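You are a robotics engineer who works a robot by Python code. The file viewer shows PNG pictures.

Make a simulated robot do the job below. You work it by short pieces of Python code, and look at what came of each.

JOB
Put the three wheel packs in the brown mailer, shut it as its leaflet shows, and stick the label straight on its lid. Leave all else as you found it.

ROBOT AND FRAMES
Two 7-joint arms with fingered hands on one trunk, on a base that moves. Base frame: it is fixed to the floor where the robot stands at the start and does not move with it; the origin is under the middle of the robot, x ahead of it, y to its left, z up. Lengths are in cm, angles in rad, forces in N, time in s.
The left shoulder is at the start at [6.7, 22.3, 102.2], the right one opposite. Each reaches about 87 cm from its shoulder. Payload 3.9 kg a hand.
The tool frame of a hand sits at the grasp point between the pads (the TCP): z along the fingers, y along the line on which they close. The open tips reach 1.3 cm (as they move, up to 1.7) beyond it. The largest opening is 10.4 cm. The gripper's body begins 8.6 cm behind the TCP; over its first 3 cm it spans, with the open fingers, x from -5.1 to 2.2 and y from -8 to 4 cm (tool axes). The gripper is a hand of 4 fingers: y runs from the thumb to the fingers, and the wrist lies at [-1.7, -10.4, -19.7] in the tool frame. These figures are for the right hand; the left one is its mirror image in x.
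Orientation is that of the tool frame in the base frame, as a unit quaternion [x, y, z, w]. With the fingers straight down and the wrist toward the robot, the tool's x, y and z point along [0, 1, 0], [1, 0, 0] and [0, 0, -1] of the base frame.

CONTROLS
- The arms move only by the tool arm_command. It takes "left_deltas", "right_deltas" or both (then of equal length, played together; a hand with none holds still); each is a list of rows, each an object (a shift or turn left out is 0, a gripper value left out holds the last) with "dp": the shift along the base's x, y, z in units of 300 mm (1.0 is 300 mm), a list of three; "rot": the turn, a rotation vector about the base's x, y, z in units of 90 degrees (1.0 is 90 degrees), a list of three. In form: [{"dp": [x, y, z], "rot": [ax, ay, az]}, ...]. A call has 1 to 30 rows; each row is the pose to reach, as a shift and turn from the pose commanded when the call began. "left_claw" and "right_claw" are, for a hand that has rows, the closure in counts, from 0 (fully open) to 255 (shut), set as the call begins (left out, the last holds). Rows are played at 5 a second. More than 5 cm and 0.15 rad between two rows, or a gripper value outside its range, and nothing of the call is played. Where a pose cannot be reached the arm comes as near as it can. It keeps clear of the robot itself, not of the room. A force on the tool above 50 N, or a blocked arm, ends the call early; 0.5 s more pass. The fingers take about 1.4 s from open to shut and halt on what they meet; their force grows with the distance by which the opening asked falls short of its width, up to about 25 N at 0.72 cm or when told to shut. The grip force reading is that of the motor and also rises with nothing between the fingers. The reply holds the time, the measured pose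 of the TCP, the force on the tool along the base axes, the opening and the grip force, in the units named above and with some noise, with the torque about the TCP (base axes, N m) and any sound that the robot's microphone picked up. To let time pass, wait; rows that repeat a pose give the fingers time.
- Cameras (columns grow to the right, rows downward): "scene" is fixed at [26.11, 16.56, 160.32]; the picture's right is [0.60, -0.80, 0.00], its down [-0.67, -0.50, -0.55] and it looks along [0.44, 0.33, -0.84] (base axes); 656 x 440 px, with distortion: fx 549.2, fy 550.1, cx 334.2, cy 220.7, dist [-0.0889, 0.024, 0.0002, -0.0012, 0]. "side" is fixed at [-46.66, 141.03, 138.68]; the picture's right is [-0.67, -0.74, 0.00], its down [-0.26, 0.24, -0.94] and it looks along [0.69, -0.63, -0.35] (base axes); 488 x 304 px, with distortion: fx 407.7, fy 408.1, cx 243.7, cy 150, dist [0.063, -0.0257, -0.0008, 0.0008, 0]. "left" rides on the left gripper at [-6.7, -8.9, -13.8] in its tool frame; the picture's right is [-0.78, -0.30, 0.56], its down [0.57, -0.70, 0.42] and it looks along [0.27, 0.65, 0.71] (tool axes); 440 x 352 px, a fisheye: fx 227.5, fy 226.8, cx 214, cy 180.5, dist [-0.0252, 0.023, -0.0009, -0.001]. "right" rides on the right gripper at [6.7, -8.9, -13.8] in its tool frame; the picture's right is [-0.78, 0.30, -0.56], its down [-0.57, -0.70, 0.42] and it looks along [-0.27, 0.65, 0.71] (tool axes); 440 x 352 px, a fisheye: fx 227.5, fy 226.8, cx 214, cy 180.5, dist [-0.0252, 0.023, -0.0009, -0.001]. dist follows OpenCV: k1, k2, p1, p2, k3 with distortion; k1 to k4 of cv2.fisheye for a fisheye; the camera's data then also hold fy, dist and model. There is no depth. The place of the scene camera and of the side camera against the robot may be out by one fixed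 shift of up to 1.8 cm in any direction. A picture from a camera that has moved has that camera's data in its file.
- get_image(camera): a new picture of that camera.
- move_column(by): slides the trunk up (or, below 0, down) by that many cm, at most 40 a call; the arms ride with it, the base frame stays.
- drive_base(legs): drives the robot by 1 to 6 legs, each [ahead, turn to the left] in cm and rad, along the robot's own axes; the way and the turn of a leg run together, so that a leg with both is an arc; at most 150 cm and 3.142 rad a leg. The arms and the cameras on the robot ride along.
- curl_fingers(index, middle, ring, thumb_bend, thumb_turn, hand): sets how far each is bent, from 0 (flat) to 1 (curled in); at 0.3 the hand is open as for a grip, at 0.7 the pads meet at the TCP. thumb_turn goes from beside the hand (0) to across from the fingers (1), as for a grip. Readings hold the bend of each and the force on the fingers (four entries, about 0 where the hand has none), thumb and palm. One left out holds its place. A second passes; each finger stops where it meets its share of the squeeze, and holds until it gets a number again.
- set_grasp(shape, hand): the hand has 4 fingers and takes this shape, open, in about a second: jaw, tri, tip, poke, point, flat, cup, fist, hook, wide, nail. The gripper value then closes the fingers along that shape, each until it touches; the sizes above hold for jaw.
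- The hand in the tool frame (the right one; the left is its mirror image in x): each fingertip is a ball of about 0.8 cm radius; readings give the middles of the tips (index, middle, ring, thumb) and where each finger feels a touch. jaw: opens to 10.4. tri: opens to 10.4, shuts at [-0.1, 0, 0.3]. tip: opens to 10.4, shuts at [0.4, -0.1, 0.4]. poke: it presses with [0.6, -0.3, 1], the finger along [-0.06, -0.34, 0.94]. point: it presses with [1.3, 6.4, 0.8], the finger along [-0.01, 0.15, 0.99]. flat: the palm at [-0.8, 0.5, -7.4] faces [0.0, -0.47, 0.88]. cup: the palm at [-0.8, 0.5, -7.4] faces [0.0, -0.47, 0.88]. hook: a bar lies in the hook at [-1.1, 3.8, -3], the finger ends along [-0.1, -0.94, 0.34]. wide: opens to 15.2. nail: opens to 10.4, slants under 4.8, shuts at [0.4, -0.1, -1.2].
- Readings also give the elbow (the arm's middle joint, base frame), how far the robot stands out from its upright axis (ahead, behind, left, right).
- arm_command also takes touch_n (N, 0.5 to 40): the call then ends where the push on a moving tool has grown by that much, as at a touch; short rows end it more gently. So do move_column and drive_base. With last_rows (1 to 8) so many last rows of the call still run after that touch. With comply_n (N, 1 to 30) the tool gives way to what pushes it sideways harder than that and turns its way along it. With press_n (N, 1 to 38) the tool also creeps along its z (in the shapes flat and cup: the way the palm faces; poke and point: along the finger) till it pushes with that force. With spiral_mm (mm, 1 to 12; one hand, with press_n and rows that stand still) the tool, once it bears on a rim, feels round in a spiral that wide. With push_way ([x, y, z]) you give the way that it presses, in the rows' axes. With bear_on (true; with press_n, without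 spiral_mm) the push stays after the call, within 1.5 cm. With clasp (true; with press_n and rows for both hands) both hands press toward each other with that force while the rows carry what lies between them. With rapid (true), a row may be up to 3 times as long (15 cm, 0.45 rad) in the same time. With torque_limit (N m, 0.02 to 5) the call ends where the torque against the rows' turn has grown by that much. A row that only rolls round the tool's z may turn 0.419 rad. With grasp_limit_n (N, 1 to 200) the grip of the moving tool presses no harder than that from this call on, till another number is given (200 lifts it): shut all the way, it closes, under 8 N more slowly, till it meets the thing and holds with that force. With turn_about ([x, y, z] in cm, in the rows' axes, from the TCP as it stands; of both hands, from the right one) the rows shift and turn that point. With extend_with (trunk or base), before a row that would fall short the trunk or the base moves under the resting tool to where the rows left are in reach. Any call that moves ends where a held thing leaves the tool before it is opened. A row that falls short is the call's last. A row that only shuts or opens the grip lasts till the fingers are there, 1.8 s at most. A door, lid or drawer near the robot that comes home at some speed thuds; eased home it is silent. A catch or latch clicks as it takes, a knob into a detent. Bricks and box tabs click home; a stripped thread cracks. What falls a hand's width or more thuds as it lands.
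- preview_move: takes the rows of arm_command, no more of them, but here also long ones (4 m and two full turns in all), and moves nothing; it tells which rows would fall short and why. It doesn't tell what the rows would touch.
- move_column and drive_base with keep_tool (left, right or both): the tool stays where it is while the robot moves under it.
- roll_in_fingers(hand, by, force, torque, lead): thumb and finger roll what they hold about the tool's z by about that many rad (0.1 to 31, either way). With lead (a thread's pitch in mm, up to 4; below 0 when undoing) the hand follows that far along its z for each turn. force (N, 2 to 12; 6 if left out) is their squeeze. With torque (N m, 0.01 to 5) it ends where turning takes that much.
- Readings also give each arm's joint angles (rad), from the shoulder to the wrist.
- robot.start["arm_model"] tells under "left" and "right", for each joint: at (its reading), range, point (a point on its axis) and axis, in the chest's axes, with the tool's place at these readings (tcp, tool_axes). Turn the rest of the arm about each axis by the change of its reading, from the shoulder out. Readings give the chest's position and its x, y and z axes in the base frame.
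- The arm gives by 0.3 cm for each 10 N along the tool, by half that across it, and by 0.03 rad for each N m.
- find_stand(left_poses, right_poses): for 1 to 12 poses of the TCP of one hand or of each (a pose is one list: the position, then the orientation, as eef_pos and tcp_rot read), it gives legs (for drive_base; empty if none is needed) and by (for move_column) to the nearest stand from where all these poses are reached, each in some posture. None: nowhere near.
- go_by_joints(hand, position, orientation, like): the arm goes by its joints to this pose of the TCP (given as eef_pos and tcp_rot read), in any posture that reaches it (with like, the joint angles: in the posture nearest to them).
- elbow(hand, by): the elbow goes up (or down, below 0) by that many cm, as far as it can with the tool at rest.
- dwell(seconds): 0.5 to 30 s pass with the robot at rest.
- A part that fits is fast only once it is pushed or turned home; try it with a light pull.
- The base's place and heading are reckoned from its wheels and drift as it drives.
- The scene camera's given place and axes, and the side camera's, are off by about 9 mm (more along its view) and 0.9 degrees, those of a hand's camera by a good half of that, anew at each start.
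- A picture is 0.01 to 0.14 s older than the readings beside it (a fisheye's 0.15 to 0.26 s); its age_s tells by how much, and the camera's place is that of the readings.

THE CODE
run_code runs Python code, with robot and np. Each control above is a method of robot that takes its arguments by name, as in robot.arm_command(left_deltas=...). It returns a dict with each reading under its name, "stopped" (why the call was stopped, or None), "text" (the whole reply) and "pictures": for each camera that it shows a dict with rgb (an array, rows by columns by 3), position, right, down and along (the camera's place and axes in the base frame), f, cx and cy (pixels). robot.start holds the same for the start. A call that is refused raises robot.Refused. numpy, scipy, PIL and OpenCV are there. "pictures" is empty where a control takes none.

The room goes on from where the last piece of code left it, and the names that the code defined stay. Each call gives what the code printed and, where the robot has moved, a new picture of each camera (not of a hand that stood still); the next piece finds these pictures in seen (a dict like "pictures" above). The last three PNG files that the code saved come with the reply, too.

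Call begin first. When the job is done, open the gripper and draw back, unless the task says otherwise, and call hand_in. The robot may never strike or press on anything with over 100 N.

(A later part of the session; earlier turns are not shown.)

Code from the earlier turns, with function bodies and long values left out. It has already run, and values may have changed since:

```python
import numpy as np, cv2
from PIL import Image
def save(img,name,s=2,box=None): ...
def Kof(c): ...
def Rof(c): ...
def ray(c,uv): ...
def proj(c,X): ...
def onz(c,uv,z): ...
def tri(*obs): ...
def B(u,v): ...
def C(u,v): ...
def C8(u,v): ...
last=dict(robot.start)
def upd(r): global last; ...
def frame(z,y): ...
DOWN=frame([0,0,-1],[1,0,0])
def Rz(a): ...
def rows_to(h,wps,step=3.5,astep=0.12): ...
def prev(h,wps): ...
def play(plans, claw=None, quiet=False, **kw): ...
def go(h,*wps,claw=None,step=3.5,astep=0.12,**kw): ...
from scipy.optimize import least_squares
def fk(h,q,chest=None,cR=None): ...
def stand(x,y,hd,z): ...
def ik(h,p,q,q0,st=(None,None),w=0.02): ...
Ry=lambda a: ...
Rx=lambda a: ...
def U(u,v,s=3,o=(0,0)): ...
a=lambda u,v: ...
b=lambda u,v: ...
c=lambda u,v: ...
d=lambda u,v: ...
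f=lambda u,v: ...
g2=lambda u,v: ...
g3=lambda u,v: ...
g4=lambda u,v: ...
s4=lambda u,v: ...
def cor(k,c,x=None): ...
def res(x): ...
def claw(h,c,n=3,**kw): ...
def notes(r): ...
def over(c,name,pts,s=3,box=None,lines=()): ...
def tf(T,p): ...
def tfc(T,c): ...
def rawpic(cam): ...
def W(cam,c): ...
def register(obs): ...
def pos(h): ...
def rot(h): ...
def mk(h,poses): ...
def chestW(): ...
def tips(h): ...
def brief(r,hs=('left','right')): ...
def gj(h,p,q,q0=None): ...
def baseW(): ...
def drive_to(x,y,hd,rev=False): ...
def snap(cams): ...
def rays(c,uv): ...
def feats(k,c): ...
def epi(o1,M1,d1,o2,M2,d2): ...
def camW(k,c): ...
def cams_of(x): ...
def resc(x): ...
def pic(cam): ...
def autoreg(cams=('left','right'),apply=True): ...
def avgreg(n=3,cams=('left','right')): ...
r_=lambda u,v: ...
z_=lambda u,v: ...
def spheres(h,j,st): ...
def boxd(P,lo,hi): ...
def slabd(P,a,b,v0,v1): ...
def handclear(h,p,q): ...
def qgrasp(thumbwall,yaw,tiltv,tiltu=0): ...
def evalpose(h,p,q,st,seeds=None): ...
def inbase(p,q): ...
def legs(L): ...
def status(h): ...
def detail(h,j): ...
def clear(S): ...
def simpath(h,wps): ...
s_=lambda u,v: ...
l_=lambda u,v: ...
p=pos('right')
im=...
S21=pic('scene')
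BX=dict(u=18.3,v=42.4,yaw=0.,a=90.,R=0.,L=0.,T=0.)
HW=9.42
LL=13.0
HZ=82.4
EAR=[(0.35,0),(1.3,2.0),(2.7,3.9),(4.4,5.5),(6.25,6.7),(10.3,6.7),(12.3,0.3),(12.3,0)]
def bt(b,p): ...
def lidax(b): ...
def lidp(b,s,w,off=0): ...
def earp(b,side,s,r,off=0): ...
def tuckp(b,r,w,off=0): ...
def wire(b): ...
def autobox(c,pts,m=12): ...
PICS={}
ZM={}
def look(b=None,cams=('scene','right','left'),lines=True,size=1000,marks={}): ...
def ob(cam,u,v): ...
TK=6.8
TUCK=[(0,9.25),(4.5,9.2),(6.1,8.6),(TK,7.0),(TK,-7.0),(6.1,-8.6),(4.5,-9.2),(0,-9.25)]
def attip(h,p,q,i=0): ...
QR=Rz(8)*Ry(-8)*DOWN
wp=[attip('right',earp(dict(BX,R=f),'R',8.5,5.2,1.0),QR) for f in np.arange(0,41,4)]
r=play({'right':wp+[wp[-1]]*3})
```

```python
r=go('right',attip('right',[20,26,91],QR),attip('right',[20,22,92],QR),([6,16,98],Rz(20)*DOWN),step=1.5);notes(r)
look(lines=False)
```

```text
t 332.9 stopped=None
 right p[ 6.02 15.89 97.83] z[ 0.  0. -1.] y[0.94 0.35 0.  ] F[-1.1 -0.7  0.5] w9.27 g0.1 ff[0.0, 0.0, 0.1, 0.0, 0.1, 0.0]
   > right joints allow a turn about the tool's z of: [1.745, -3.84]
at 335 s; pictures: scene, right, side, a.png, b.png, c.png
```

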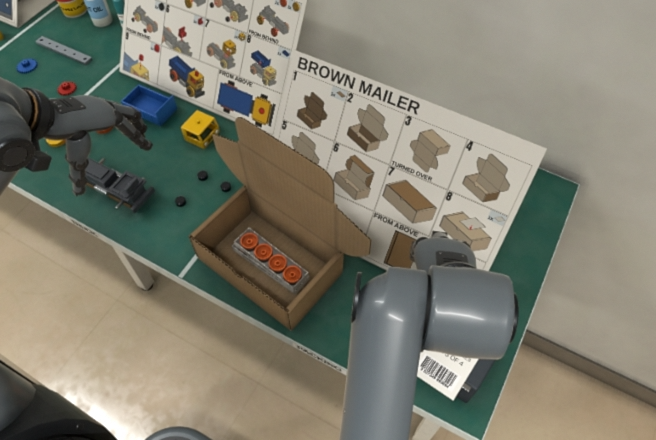

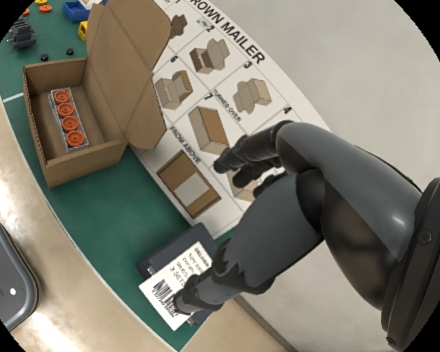

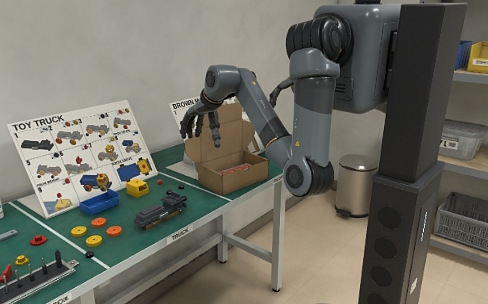

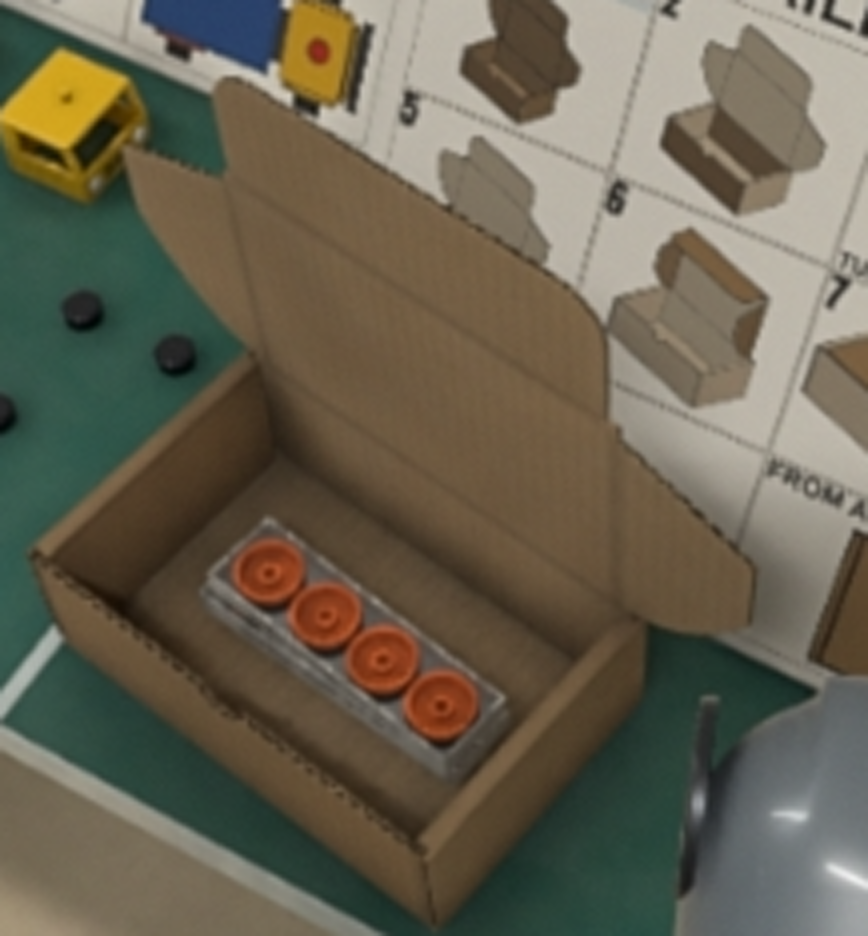

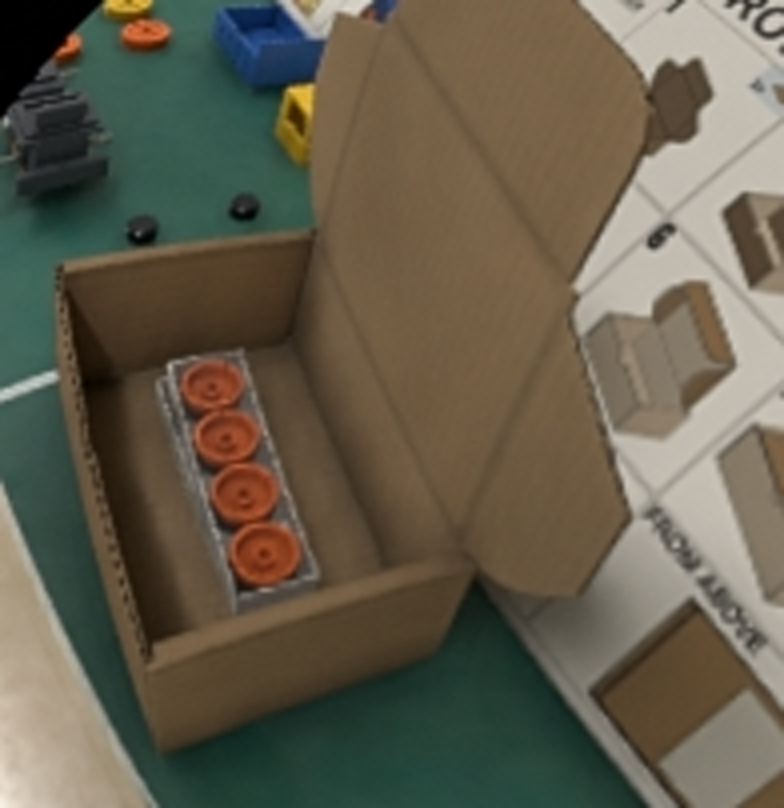

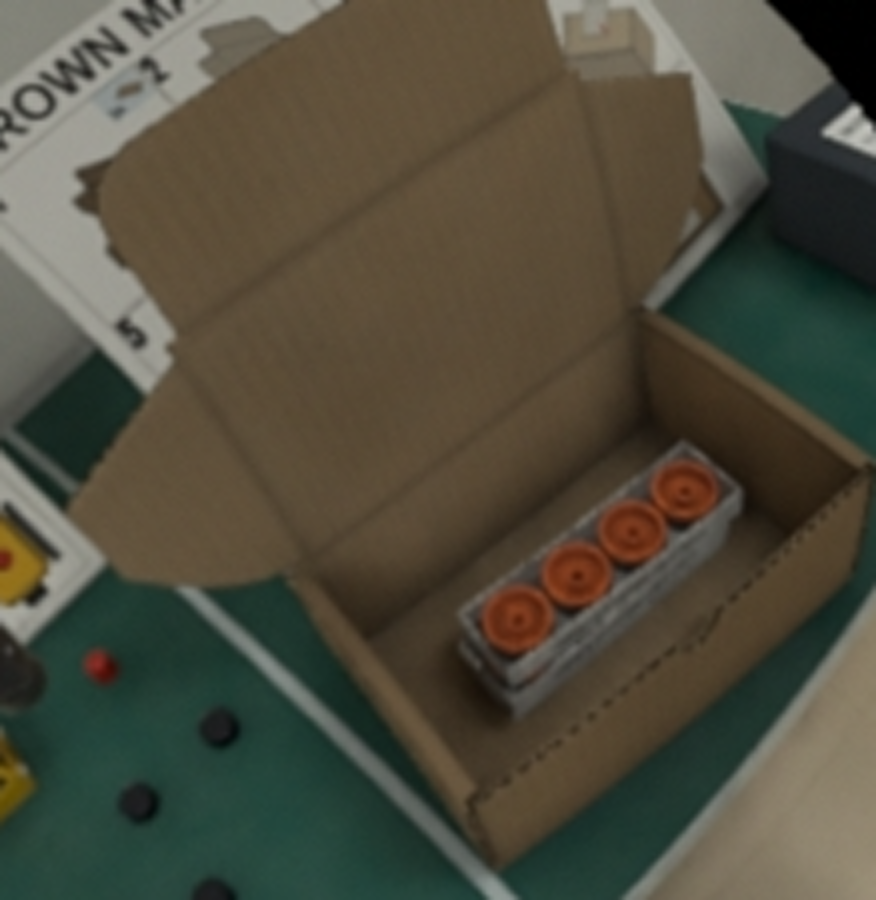

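```python
KP=dict(FLt=lambda b:bt(b,[-13.3,10.87,82.6]),FRt=lambda b:bt(b,[-13.3,-10.87,82.6]),FLb=lambda b:bt(b,[-13.3,10.87,75.1]),FRb=lambda b:bt(b,[-13.3,-10.87,75.1]),
 BLt=lambda b:bt(b,[0,10.87,82.6]),BRt=lambda b:bt(b,[0,-10.87,82.6]),BLb=lambda b:bt(b,[0.1,10.87,75.1]),BRb=lambda b:bt(b,[0.1,-10.87,75.1]),
 TL=lambda b:lidp(b,LL,HW+.1),TR=lambda b:lidp(b,LL,-HW-.1),R1=lambda b:earp(b,'R',10.3,6.7),R2=lambda b:earp(b,'R',6.25,6.7),L1=lambda b:earp(b,'L',10.3,6.7),L2=lambda b:earp(b,'L',6.25,6.7),
 KL=lambda b:tuckp(b,6.1,8.6),KR=lambda b:tuckp(b,6.1,-8.6))
def fit(obs,free=('u','v','yaw','a','R','L','T'),init=None):
    # obs: {cam:{name:(u,v)}}
    b0=dict(BX,**(init or {}))
    def mkb(x): return dict(b0,**dict(zip(free,x)))
    x0=np.array([b0[k] for k in free],float)
    def f(x):
        b=mkb(x);o=[proj(PICS[cam],KP[n](b))[0]-U(*uv,*ZM[cam]) for cam,d in obs.items() for n,uv in d.items()]
        return np.r_[np.concatenate(o),(x-x0)*0.002]
    s=least_squares(f,x0,loss='soft_l1');BX.update({k:round(float(v),2) for k,v in mkb(s.x).items()})
    e=np.linalg.norm(s.fun[:-len(free)].reshape(-1,2),axis=1);print(BX,'px',dict(zip([c[0]+n for c,d in obs.items() for n in d],e.round(1).tolist())))
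fit({'scene':dict(FLt=(30,555),FRt=(431,856),FRb=(437,930),R1=(755,568),R2=(752,624),L1=(124,145),TR=(619,427)),
     'right':dict(FLt=(56,263),FRt=(150,670),FRb=(163,754),R1=(633,517),R2=(580,596),L1=(337,14),TR=(577,292)),
     'left':dict(FLt=(465,808),FLb=(497,871),FRt=(876,466),R1=(690,74),L1=(69,513),L2=(124,577),TL=(166,347))})
```

```text
{'u': 16.54, 'v': 42.01, 'yaw': -9.66, 'a': 89.32, 'R': 3.04, 'L': 2.67, 'T': 0.0} px {'sFLt': 0.9, 'sFRt': 0.4, 'sFRb': 0.9, 'sR1': 0.9, 'sR2': 0.4, 'sL1': 0.9, 'sTR': 0.9, 'rFLt': 0.5, 'rFRt': 1.0, 'rFRb': 1.0, 'rR1': 1.1, 'rR2': 1.1, 'rL1': 1.9, 'rTR': 0.8, 'lFLt': 0.5, 'lFLb': 0.3, 'lFRt': 1.0, 'lR1': 1.4, 'lL1': 1.0, 'lL2': 0.7, 'lTL': 2.6}
at 335 s; pictures: none, as the robot has not moved
```

```python
def QB(extra=0): return Rz(BX['yaw']+extra)*DOWN
pw=bt(BX,[-13.15,6.0,0]);print(pw)
r=go('left',(pw+[0,4,93],QB()),(pw+[0,0,86],QB()),claw=175,step=2);notes(r)
r=go('left',(pw+[0,0,81.2],QB()),step=.4,touch_n=2);notes(r);print(tips('left'))
look(cams=('left','right'))
```

```text
[ 4.58 50.13  0.  ]
t 339.4 stopped=None
 left p[ 4.61 50.2  85.69] z[-0. -0. -1.] y[ 0.99 -0.17 -0.  ] F[-0.3 -0.1 -0.8] w3.38 g0.1 ff[0.0, 0.0, 0.0, 0.0, 0.0, 0.0]
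   > left joints allow a turn about the tool's z of: [4.538, -0.698]
t 342.3 stopped=None
 left p[ 4.64 50.28 81.44] z[-0. -0. -1.] y[ 0.99 -0.17 -0.  ] F[-0.3  0.3 -0.7] w3.38 g0.1 ff[0.0, 0.0, 0.1, 0.0, 0.0, 0.1]
   > left joints allow a turn about the tool's z of: [4.712, -0.698]
[[ 6.9  48.94 81.1 ]
 [ 7.31 50.99 81.  ]
 [ 7.51 53.02 81.43]
 [ 2.14 50.63 81.17]]
at 344 s; pictures: scene, left, side, a.png, b.png
```

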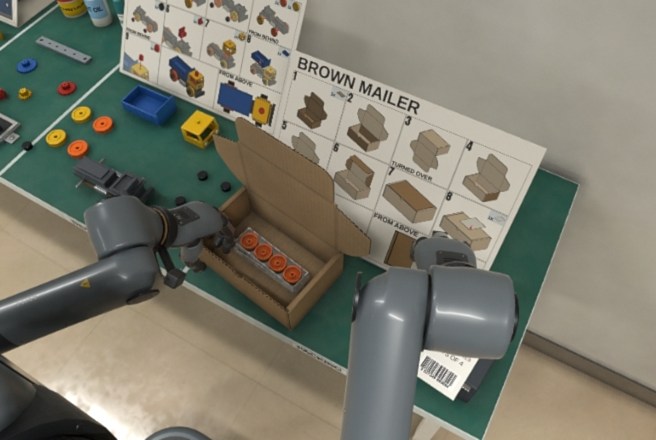

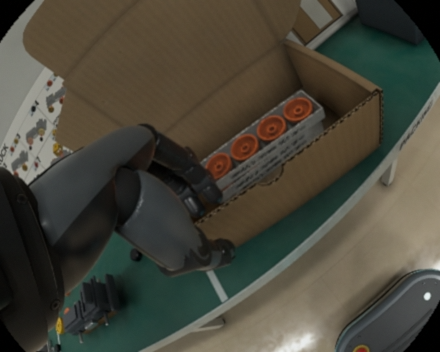

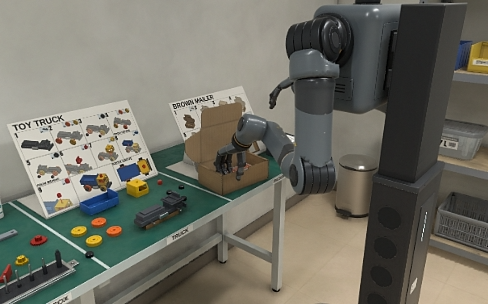

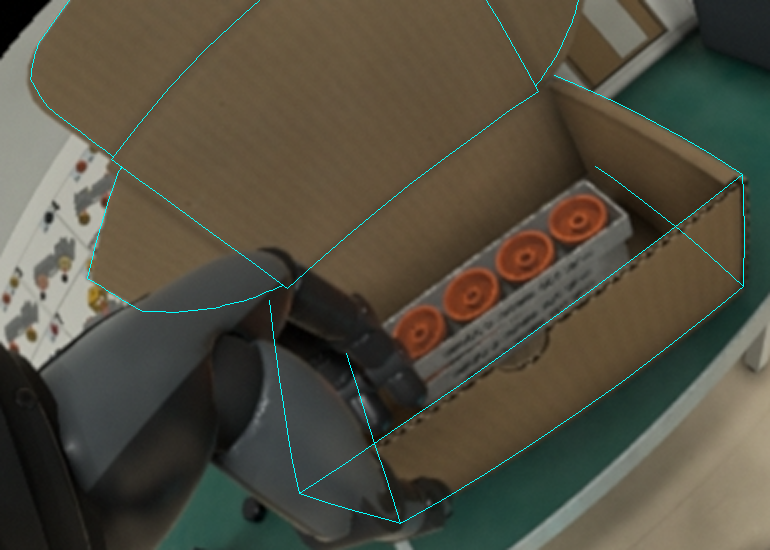

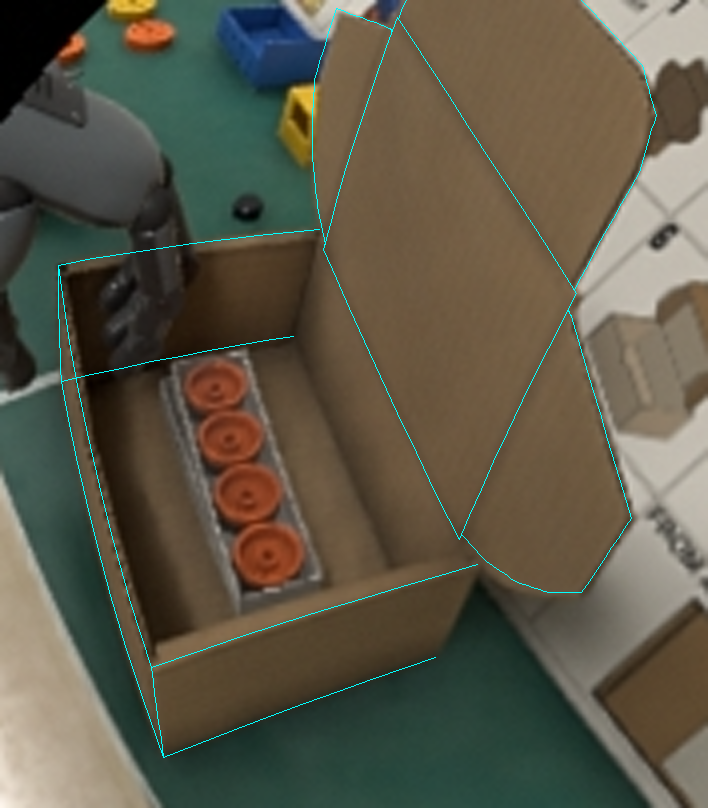

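```python
pw=bt(BX,[-13.15,5.3,81.2])
go('left',(pw,QB()),step=.4,quiet=True)
r=claw('left',255,n=5,grasp_limit_n=20);brief(r,['left']);print(r['left_fingertips'])
B2=dict(BX,u=17.3,v=42.4,yaw=0)
r=go('left',(bt(B2,[-13.15,5.3,81.2]),DOWN),step=.3,astep=0.015);notes(r)
BX.update(B2);BX['R']=BX['L']=0
look(cams=('scene','right','left'))
```

```text
t 349.4 stopped=None
 left p[ 4.37 49.31 81.28] z[ 0.01 -0.   -1.  ] y[ 0.99 -0.17  0.01] F[-0.3 -0.3  0. ] w0.17 g19.8 ff[8.9, 5.4, 2.5, 0.1, 16.8, 0.0]
[[-0.76, 0.48, 0.24], [1.05, 0.49, 0.26], [2.97, 0.41, -0.05], [0.01, -0.95, 0.24]]
t 352.3 stopped=None
 left p[ 4.15 47.71 81.05] z[ 0. -0. -1.] y[ 1.   -0.01  0.  ] F[-0.5 -0.9  0.5] w0.15 g19.9 ff[8.5, 6.1, 2.2, 0.0, 17.0, 0.1]
   > left joints allow a turn about the tool's z of: [4.887, -0.698]
at 354 s; pictures: scene, left, side, a.png, b.png, c.png
```

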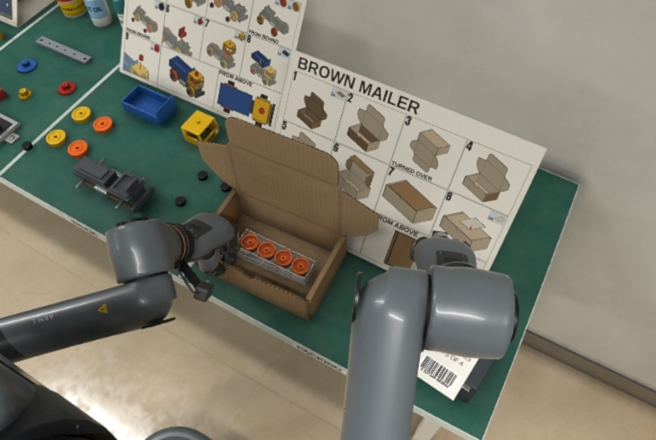

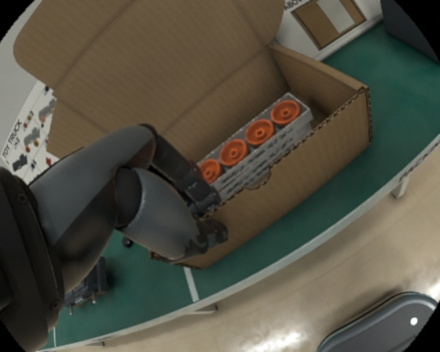

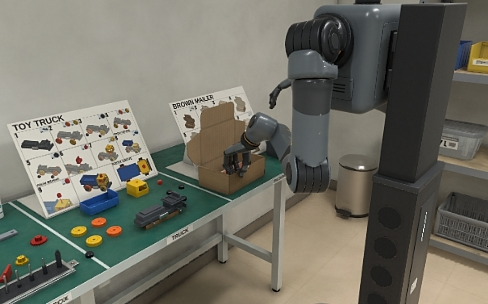

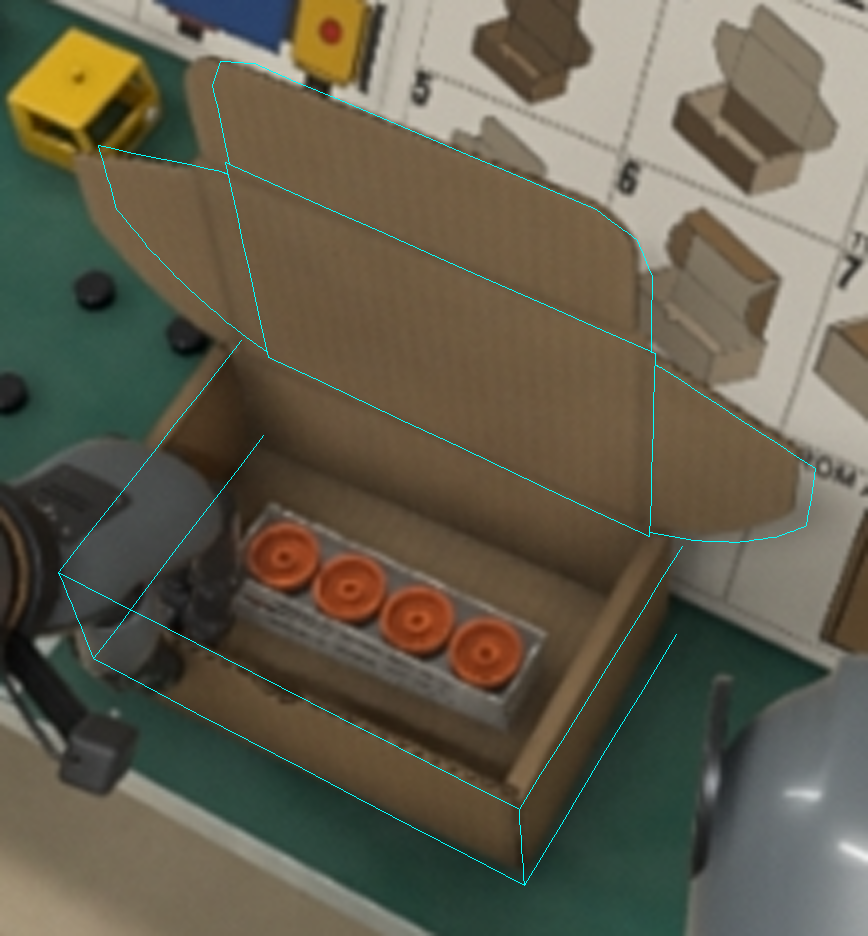

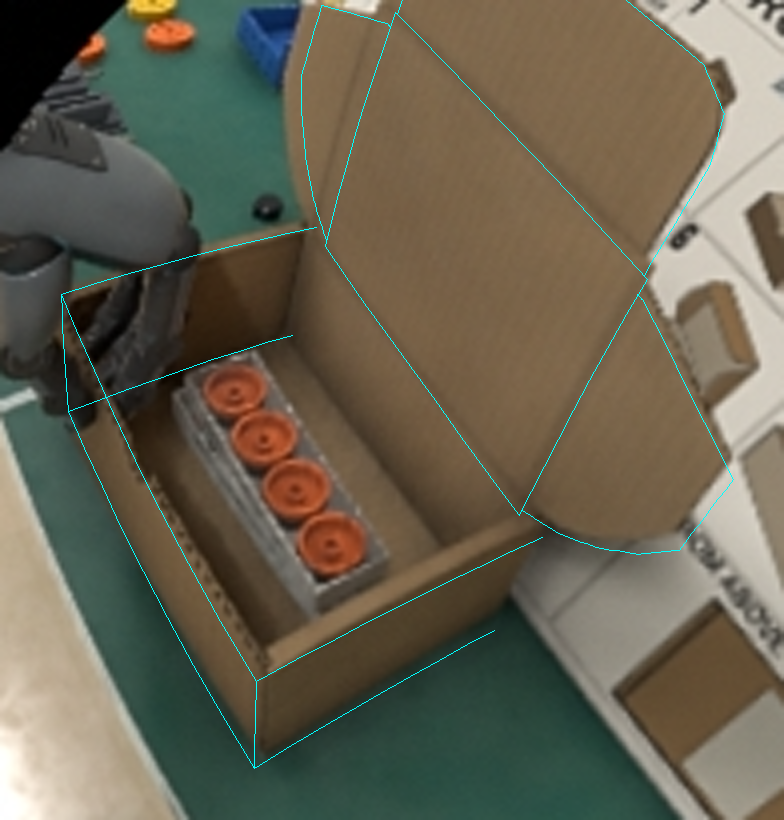

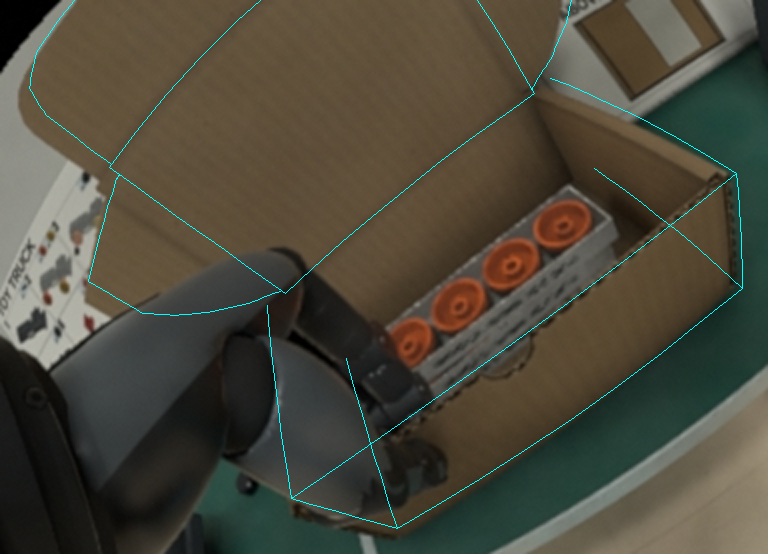

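```python
fit({'scene':dict(FRt=(518,798),FRb=(523,876),R1=(799,447),R2=(792,505),L1=(76,158)),
     'right':dict(FRt=(272,672),FRb=(268,757),R1=(728,455),R2=(678,530)),
     'left':dict(FRt=(724,170),FRb=(738,283))},free=('u','v','yaw','a'))
r=upd(robot.arm_command(left_deltas=[{}]*8,press_n=15,bear_on=True));brief(r,['left']);notes(r)
def earpose(h,b,f,s=9.2,r=5.0,off=1.2):
    side='R' if h=='right' else 'L';sg=1 if h=='right' else -1
    q=Rz(b['yaw']+sg*np.interp(f,[0,30,100,180],[10,14,45,45]))*DOWN
    return attip(h,earp(dict(b,**{side:f}),side,s,r,off),q)
claw('right',0,n=3)
p,q=earpose('right',BX,0,off=2.6)
r=go('right',(p+[0,-5,3],q),(p+[0,-3,0],q),(p,q),step=1.5);notes(r);brief(r,['left'])
```

```text
{'u': 17.23, 'v': 43.18, 'yaw': 2.77, 'a': 88.39, 'R': 0.0, 'L': 0.0, 'T': 0.0} px {'sFRt': 0.9, 'sFRb': 1.0, 'sR1': 0.9, 'sR2': 0.7, 'sL1': 2.1, 'rFRt': 1.7, 'rFRb': 1.7, 'rR1': 0.6, 'rR2': 0.7, 'lFRt': 0.5, 'lFRb': 2.4}
t 358.1 stopped=None
 left p[ 4.19 47.73 80.98] z[ 0.01 -0.   -1.  ] y[ 1.   -0.01  0.01] F[-2.3  0.9 15.7] w0.17 g19.9 ff[8.1, 6.9, 2.1, 0.0, 19.4, 0.0]
   > left joints allow a turn about the tool's z of: [4.887, -0.698]
t 362.9 stopped=None
 right p[14.78 26.5  91.99] z[-0. -0. -1.] y[ 0.97  0.22 -0.  ] F[0.  0.8 0.5] w9.27 g0.0 ff[0.1, 0.0, 0.0, 0.0, 0.0, 0.0]
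   > right joints allow a turn about the tool's z of: [1.222, -3.84]
t 362.9 stopped=None
 left p[ 4.19 47.73 80.97] z[ 0.01 -0.   -1.  ] y[ 1.   -0.01  0.01] F[-2.4  2.2 14.8] w0.17 g20.2 ff[8.1, 7.0, 2.0, 0.0, 19.2, 0.0]
at 363 s; pictures: scene, right, side
```

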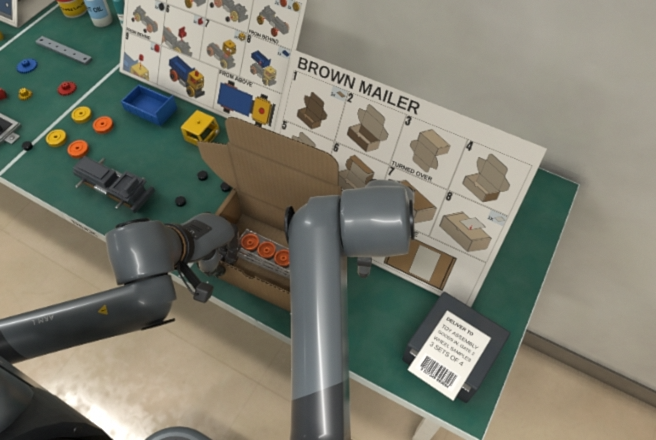

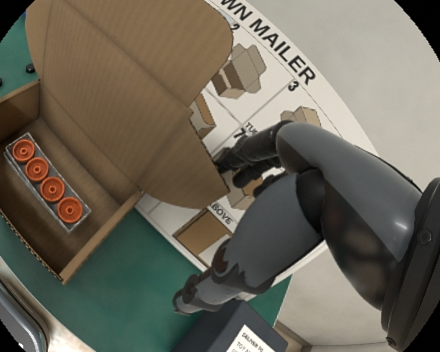

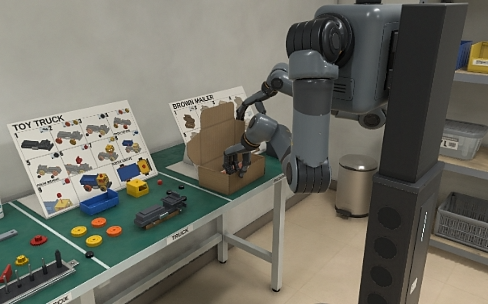

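```python
wp=[earpose('right',BX,0,off=o) for o in (2.2,1.8,1.4)]+[earpose('right',BX,f) for f in np.arange(3,46,3)]
r=play({'right':wp+[wp[-1]]*3});notes(r);brief(r,['left']);print(r['right_wrist_torque'],r['left_wrist_torque'])
look(dict(BX,R=45),cams=('side','right','left'))
```

```text
t 369.6 stopped=None
 right p[ 9.99 25.58 91.6 ] z[ 0.    0.01 -1.  ] y[0.92 0.39 0.  ] F[1.5 0.2 0.1] w9.27 g0.1 ff[1.9, 0.0, 0.0, 0.0, 0.0, 0.0]
   > right joints allow a turn about the tool's z of: [1.396, -3.84]
t 369.6 stopped=None
 left p[ 4.14 47.7  80.95] z[ 0.01 -0.   -1.  ] y[ 1.   -0.    0.01] F[-4.7  2.4 15.7] w0.19 g20.2 ff[7.4, 7.2, 2.1, 0.1, 21.2, 0.0]
[-0.01, -0.01, -0.1] [0.0, 0.04, -0.12]
at 372 s; pictures: scene, right, side, a.png, b.png, c.png
```

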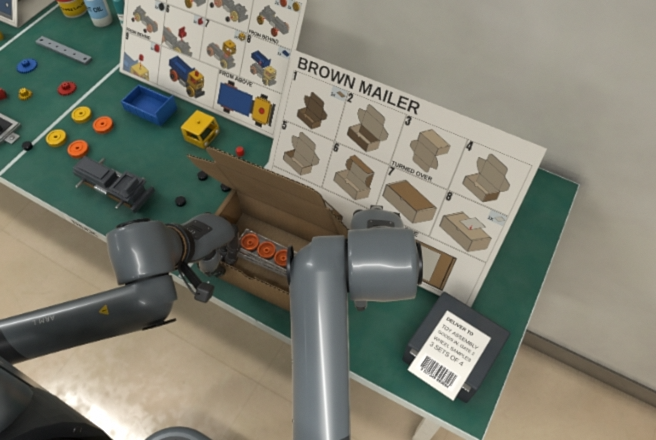

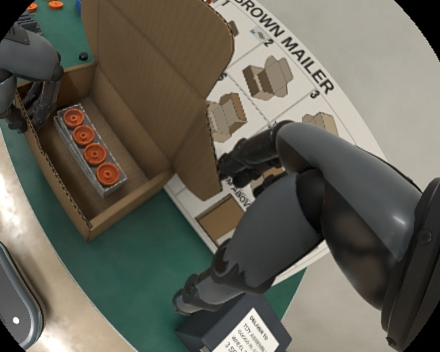

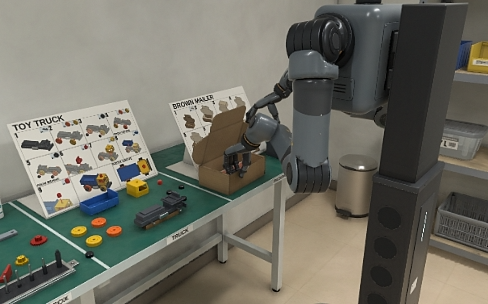

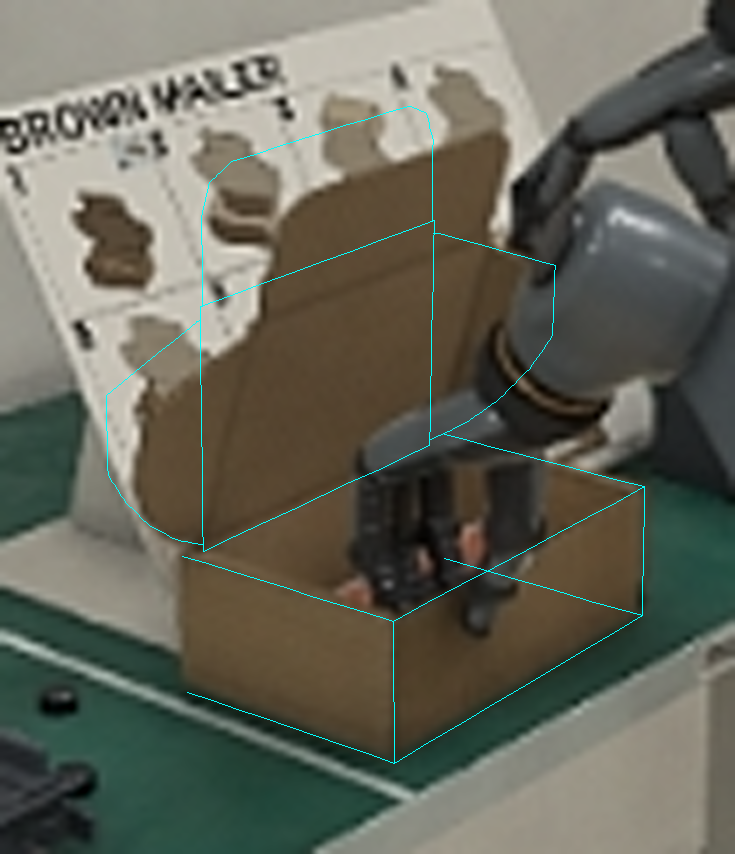

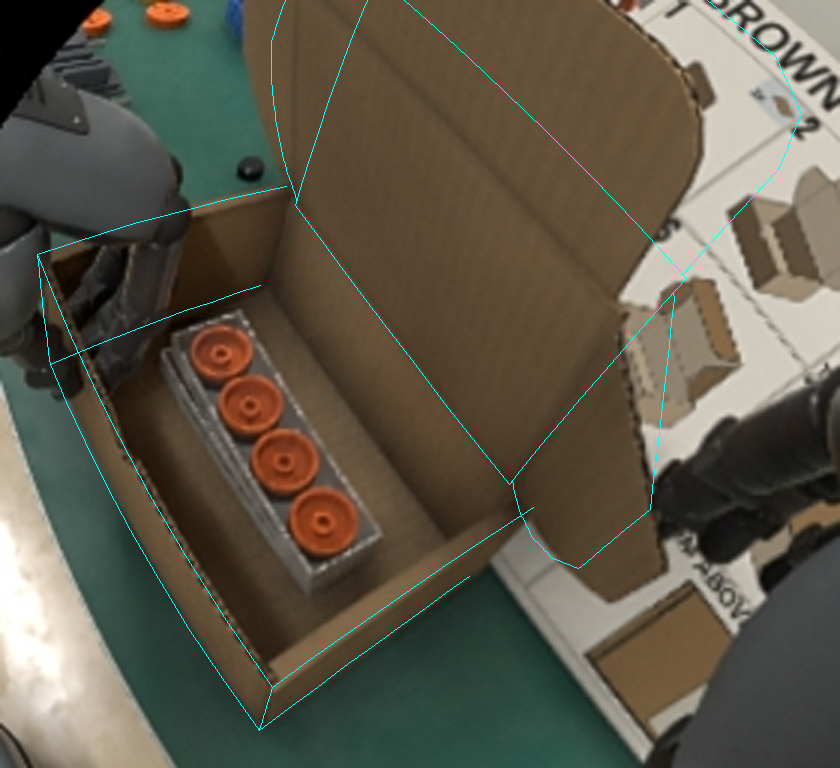

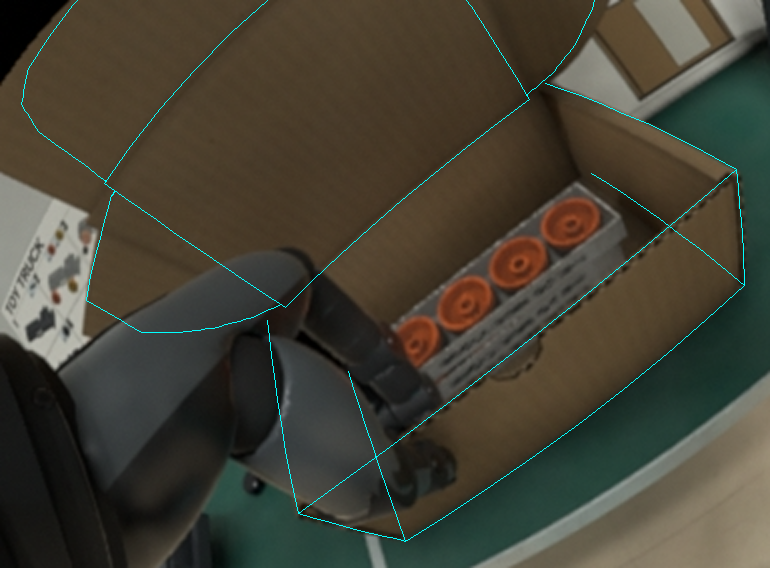

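```python
fit({'right':dict(FRt=(274,686),FRb=(259,726),R1=(668,568),R2=(610,603),TR=(620,302),KR=(699,115)),'side':dict(TL=(259,312),L1=(135,412))},free=('a','R'))
Bload=dict(BX)
q=rot('right');p=pos('right')
r=go('right',(p+[2.5,-1,0],q),(p+[4.8,-1.5,0.2],q),step=.4);notes(r)
look(cams=('side','right'))
```

```text
{'u': 17.23, 'v': 43.18, 'yaw': 2.77, 'a': 74.32, 'R': 21.09, 'L': 0.0, 'T': 0.0} px {'rFRt': 0.6, 'rFRb': 1.3, 'rR1': 1.2, 'rR2': 1.4, 'rTR': 2.6, 'rKR': 2.0, 'sTL': 2.9, 'sL1': 1.4}
t 376.5 stopped=None
 right p[14.86 24.18 91.84] z[ 0.  0. -1.] y[0.92 0.39 0.  ] F[-0.7  0.2 -0.2] w9.51 g0.0 ff[0.0, 0.0, 0.0, 0.0, 0.1, 0.0]
   > right joints allow a turn about the tool's z of: [1.571, -3.665]
at 378 s; pictures: scene, right, side, a.png, b.png
```

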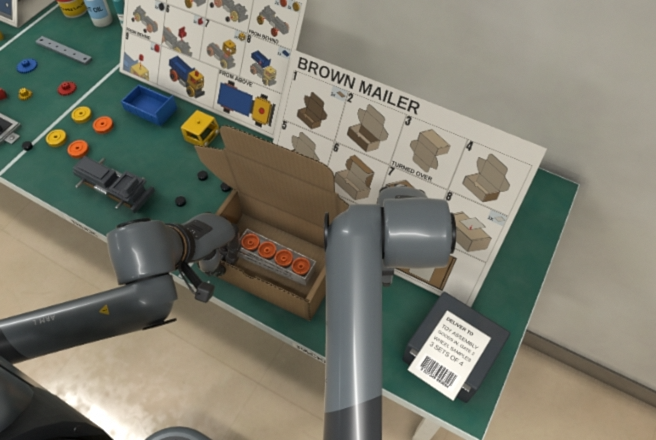

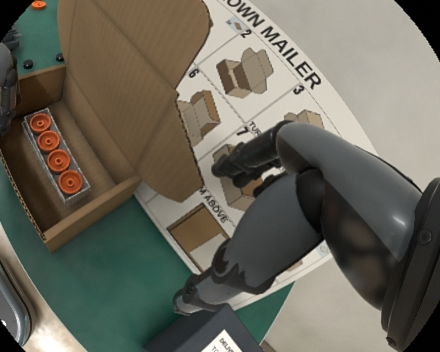

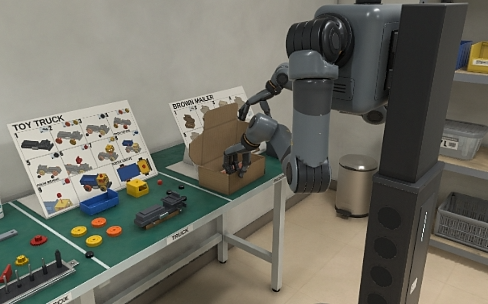

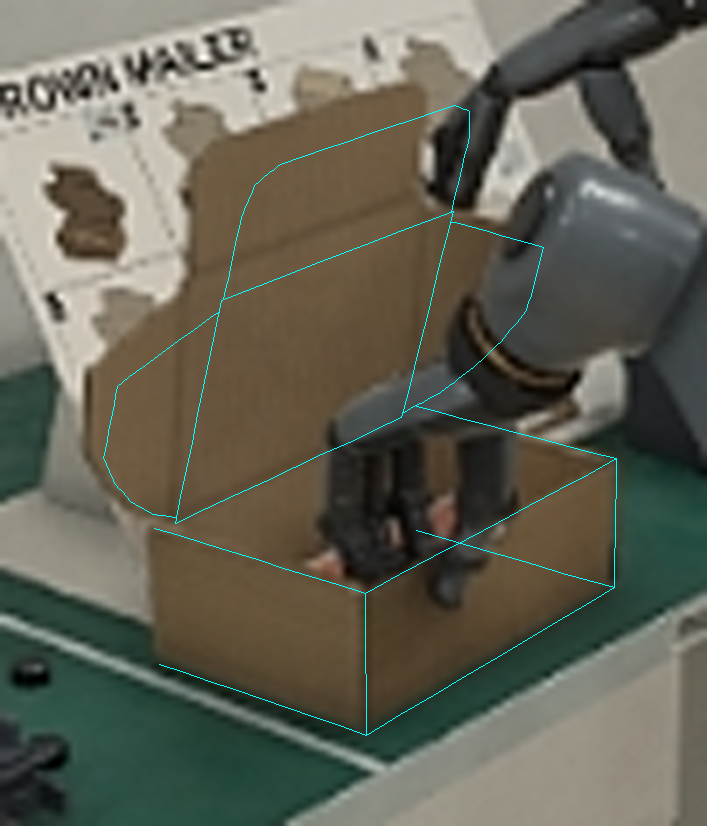

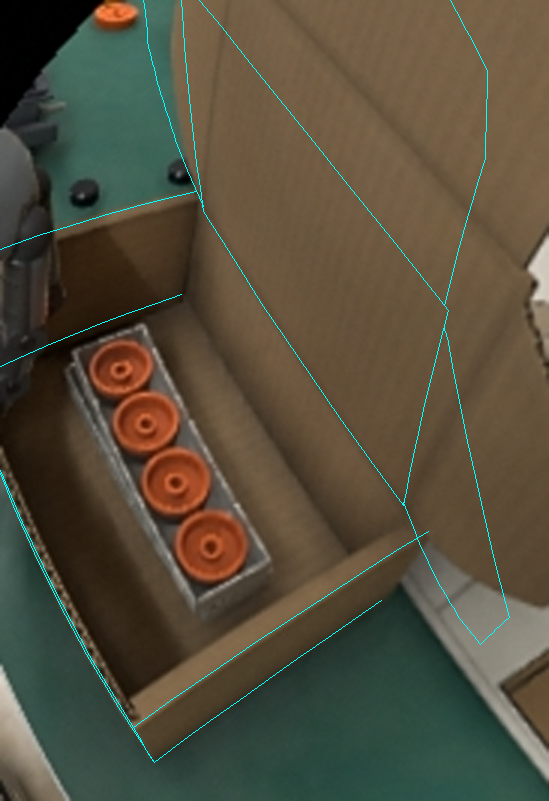

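```python
ZM['right']=(1,(0,0))
fit({'right':dict(R1=(203,191),R2=(170,204),TR=(176,92))},free=('a','R'))
r=go('right',(pos('right')+[1.5,-0.5,0],rot('right')),step=.7,quiet=True)
r=upd(robot.curl_fingers(index=0.5,middle=0.3,ring=0.3,thumb_bend=0.3,hand='right'));print(r['right_fingertips'],r['right_finger forces']);brief(r,['left'])
def earpose(h,b,f,a,s=6.9,r=5.7,off=1.0,yw=None):
    side='R' if h=='right' else 'L';sg=1 if h=='right' else -1
    q=Rz(b['yaw']+sg*(np.interp(f,[0,40,110,180],[10,10,45,45]) if yw is None else yw))*DOWN
    return attip(h,earp(dict(b,**{side:f,'a':a}),side,s,r,off),q)
r=go('right',earpose('right',BX,5,86,off=2.0),step=.6,astep=.05);notes(r)
wp=[earpose('right',BX,f,np.interp(f,[5,30,60,100],[86,78,80,88])) for f in np.arange(5,71,3.25)]
r=play({'right':wp+[wp[-1]]*3});notes(r);brief(r,['left']);print(r['right_wrist_torque'],r['left_wrist_torque'])
look(dict(BX,R=70,a=82),cams=('side','right','left'))
```

```text
{'u': 17.23, 'v': 43.18, 'yaw': 2.77, 'a': 85.0, 'R': 18.72, 'L': 0.0, 'T': 0.0} px {'rR1': 10.1, 'rR2': 3.4, 'rTR': 0.8}
[[1.12, 5.0, 0.53], [-1.15, 5.94, 0.39], [-3.48, 5.85, 0.11], [0.05, -6.0, 0.14]] [0.0, 0.0, 0.1, 0.0, 0.0, 0.1]
t 382.3 stopped=None
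 left p[ 4.27 47.65 80.88] z[ 0.01 -0.   -1.  ] y[ 1.   -0.01  0.01] F[-1.3  1.7 13.8] w0.17 g20.1 ff[8.5, 8.6, 1.9, 0.0, 19.7, 0.0]
t 383.9 stopped=None
 right p[14.52 25.78 89.91] z[ 0.  0. -1.] y[0.97 0.22 0.  ] F[0.2 0.8 0.3] w8.92 g0.1 ff[0.0, 0.1, 0.0, 0.0, 0.0, 0.0]
   > right joints allow a turn about the tool's z of: [1.222, -3.84]
t 388.7 stopped=None
 right p[ 8.54 27.32 89.07] z[ 0.  0. -1.] y[0.89 0.46 0.  ] F[ 2.2 -1.1  0.2] w9.15 g0.7 ff[2.1, 0.0, 0.0, 0.1, 0.1, 0.0]
   > right joints allow a turn about the tool's z of: [1.396, -3.84]
t 388.7 stopped=None
 left p[ 4.12 47.69 80.91] z[ 0.01  0.   -1.  ] y[ 1.   -0.01  0.01] F[-3.5  2.3 14.3] w0.17 g19.9 ff[7.6, 7.9, 1.7, 0.1, 20.6, 0.1]
[-0.02, 0.03, -0.11] [0.0, 0.04, -0.09]
at 389 s; pictures: scene, right, side, a.png, b.png, c.png
```

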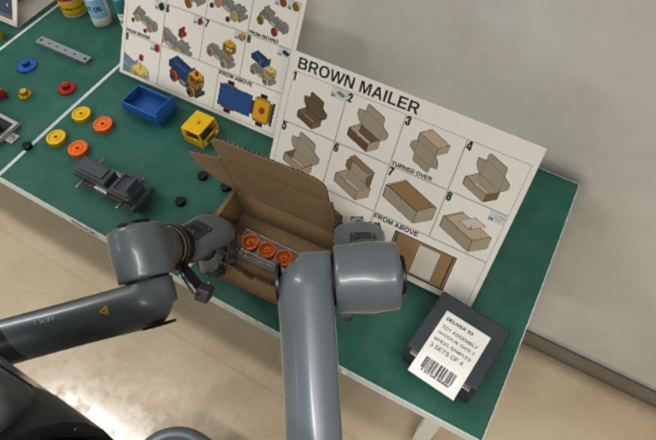

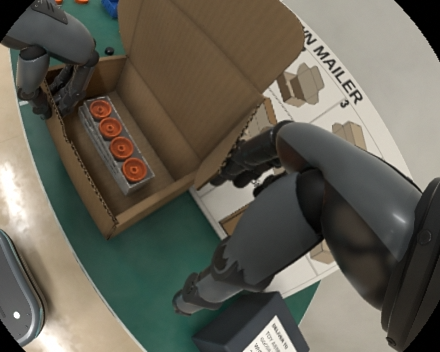

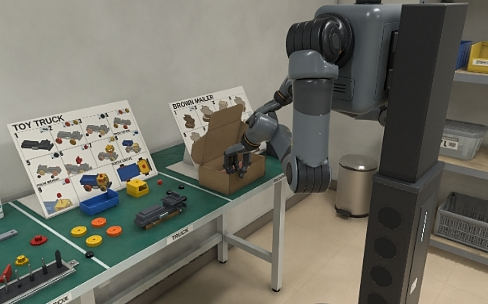

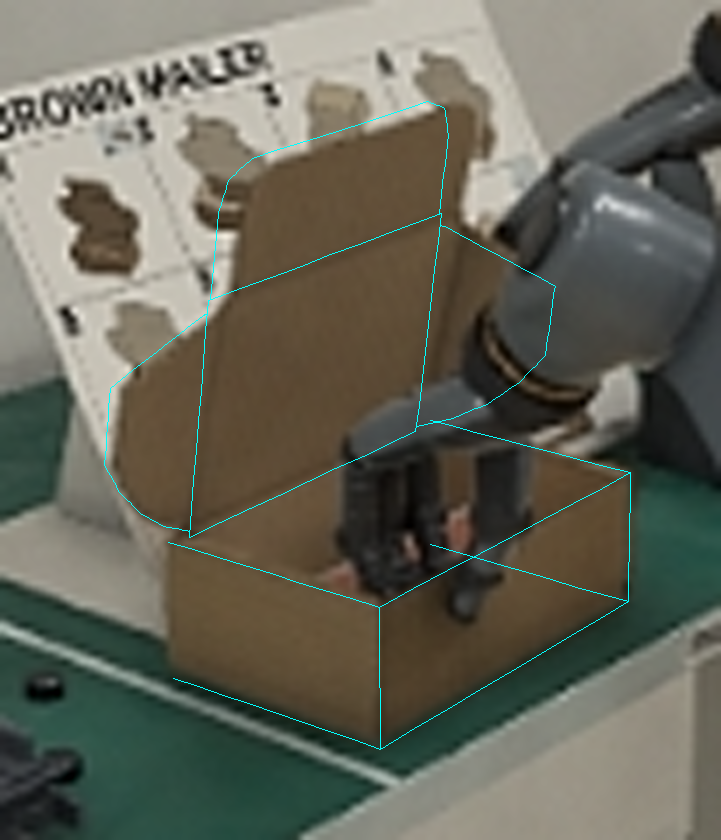

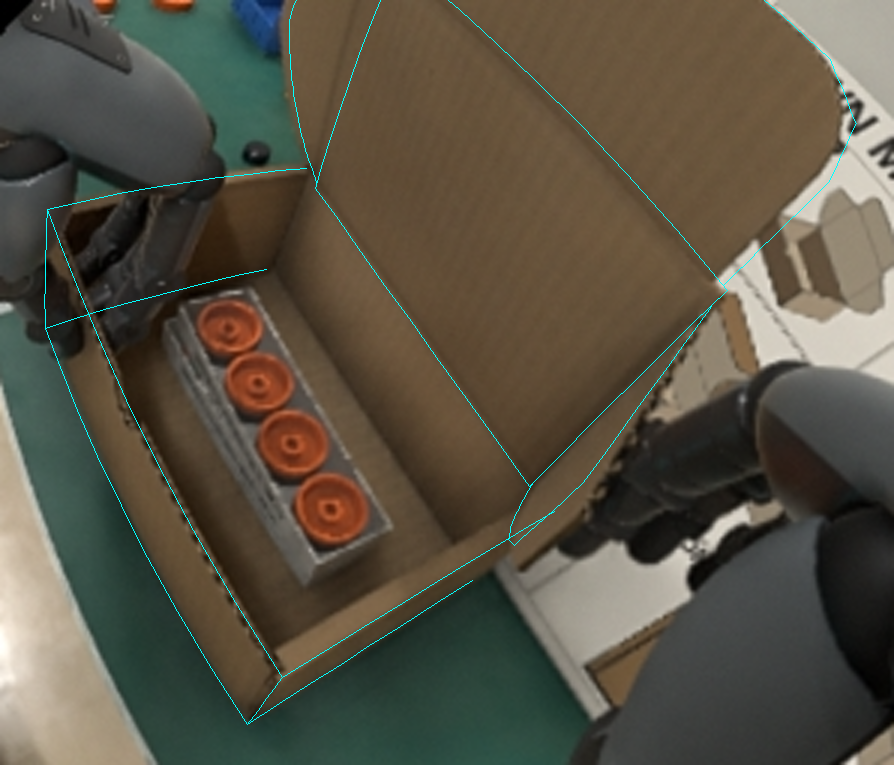

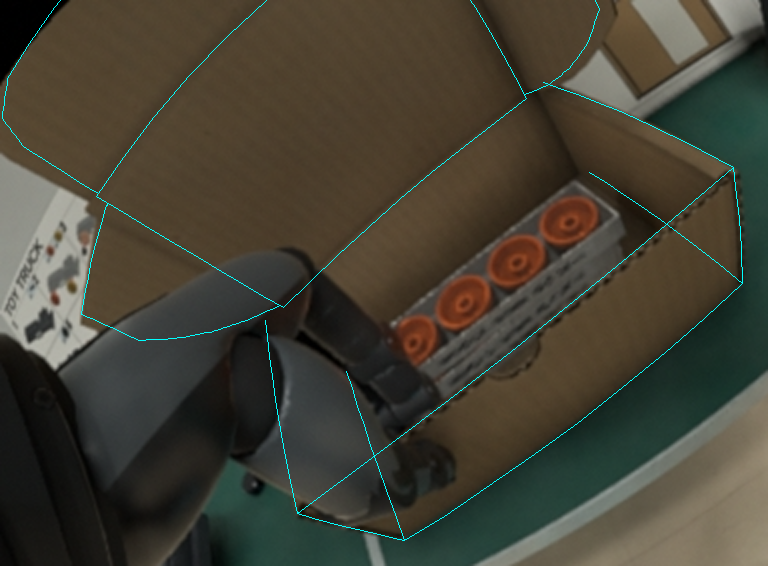

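```python
print(last['right_fingertips'])
wp=[earpose('right',BX,f,np.interp(f,[70,100,120],[81,86,90]),s=7.2,r=np.interp(f,[70,100],[5.7,5.3])) for f in np.arange(72,121,3)]
r=play({'right':wp+[wp[-1]]*3});notes(r);brief(r,['left']);print(r['right_wrist_torque'],r['left_wrist_torque'],tips('right'))
look(dict(BX,R=120,a=90),cams=('side','right','scene'))
```

```text
[[1.16, 4.56, 0.51], [-1.15, 5.94, 0.39], [-3.48, 5.85, 0.11], [0.05, -6.0, 0.14]]
t 392.8 stopped=None
 right p[10.21 31.26 90.12] z[ 0. -0. -1.] y[ 0.67  0.74 -0.  ] F[-0.8 -2.8  0.6] w9.04 g1.4 ff[0.0, 2.8, 0.1, 0.0, 0.1, 0.0]
   > right joints allow a turn about the tool's z of: [1.571, -3.491]
t 392.8 stopped=None
 left p[ 4.43 47.67 80.79] z[ 0.01  0.   -1.  ] y[ 1.   -0.    0.01] F[ 0.3  2.3 15.3] w0.28 g19.6 ff[11.2, 8.7, 0.4, 0.1, 18.5, 0.0]
[0.11, -0.01, -0.17] [-0.02, -0.01, 0.02] [[12.35 35.33 89.48]
 [15.04 35.03 89.84]
 [16.71 33.28 90.01]
 [ 6.16 26.83 89.99]]
at 393 s; pictures: scene, right, side, a.png, b.png, c.png
```

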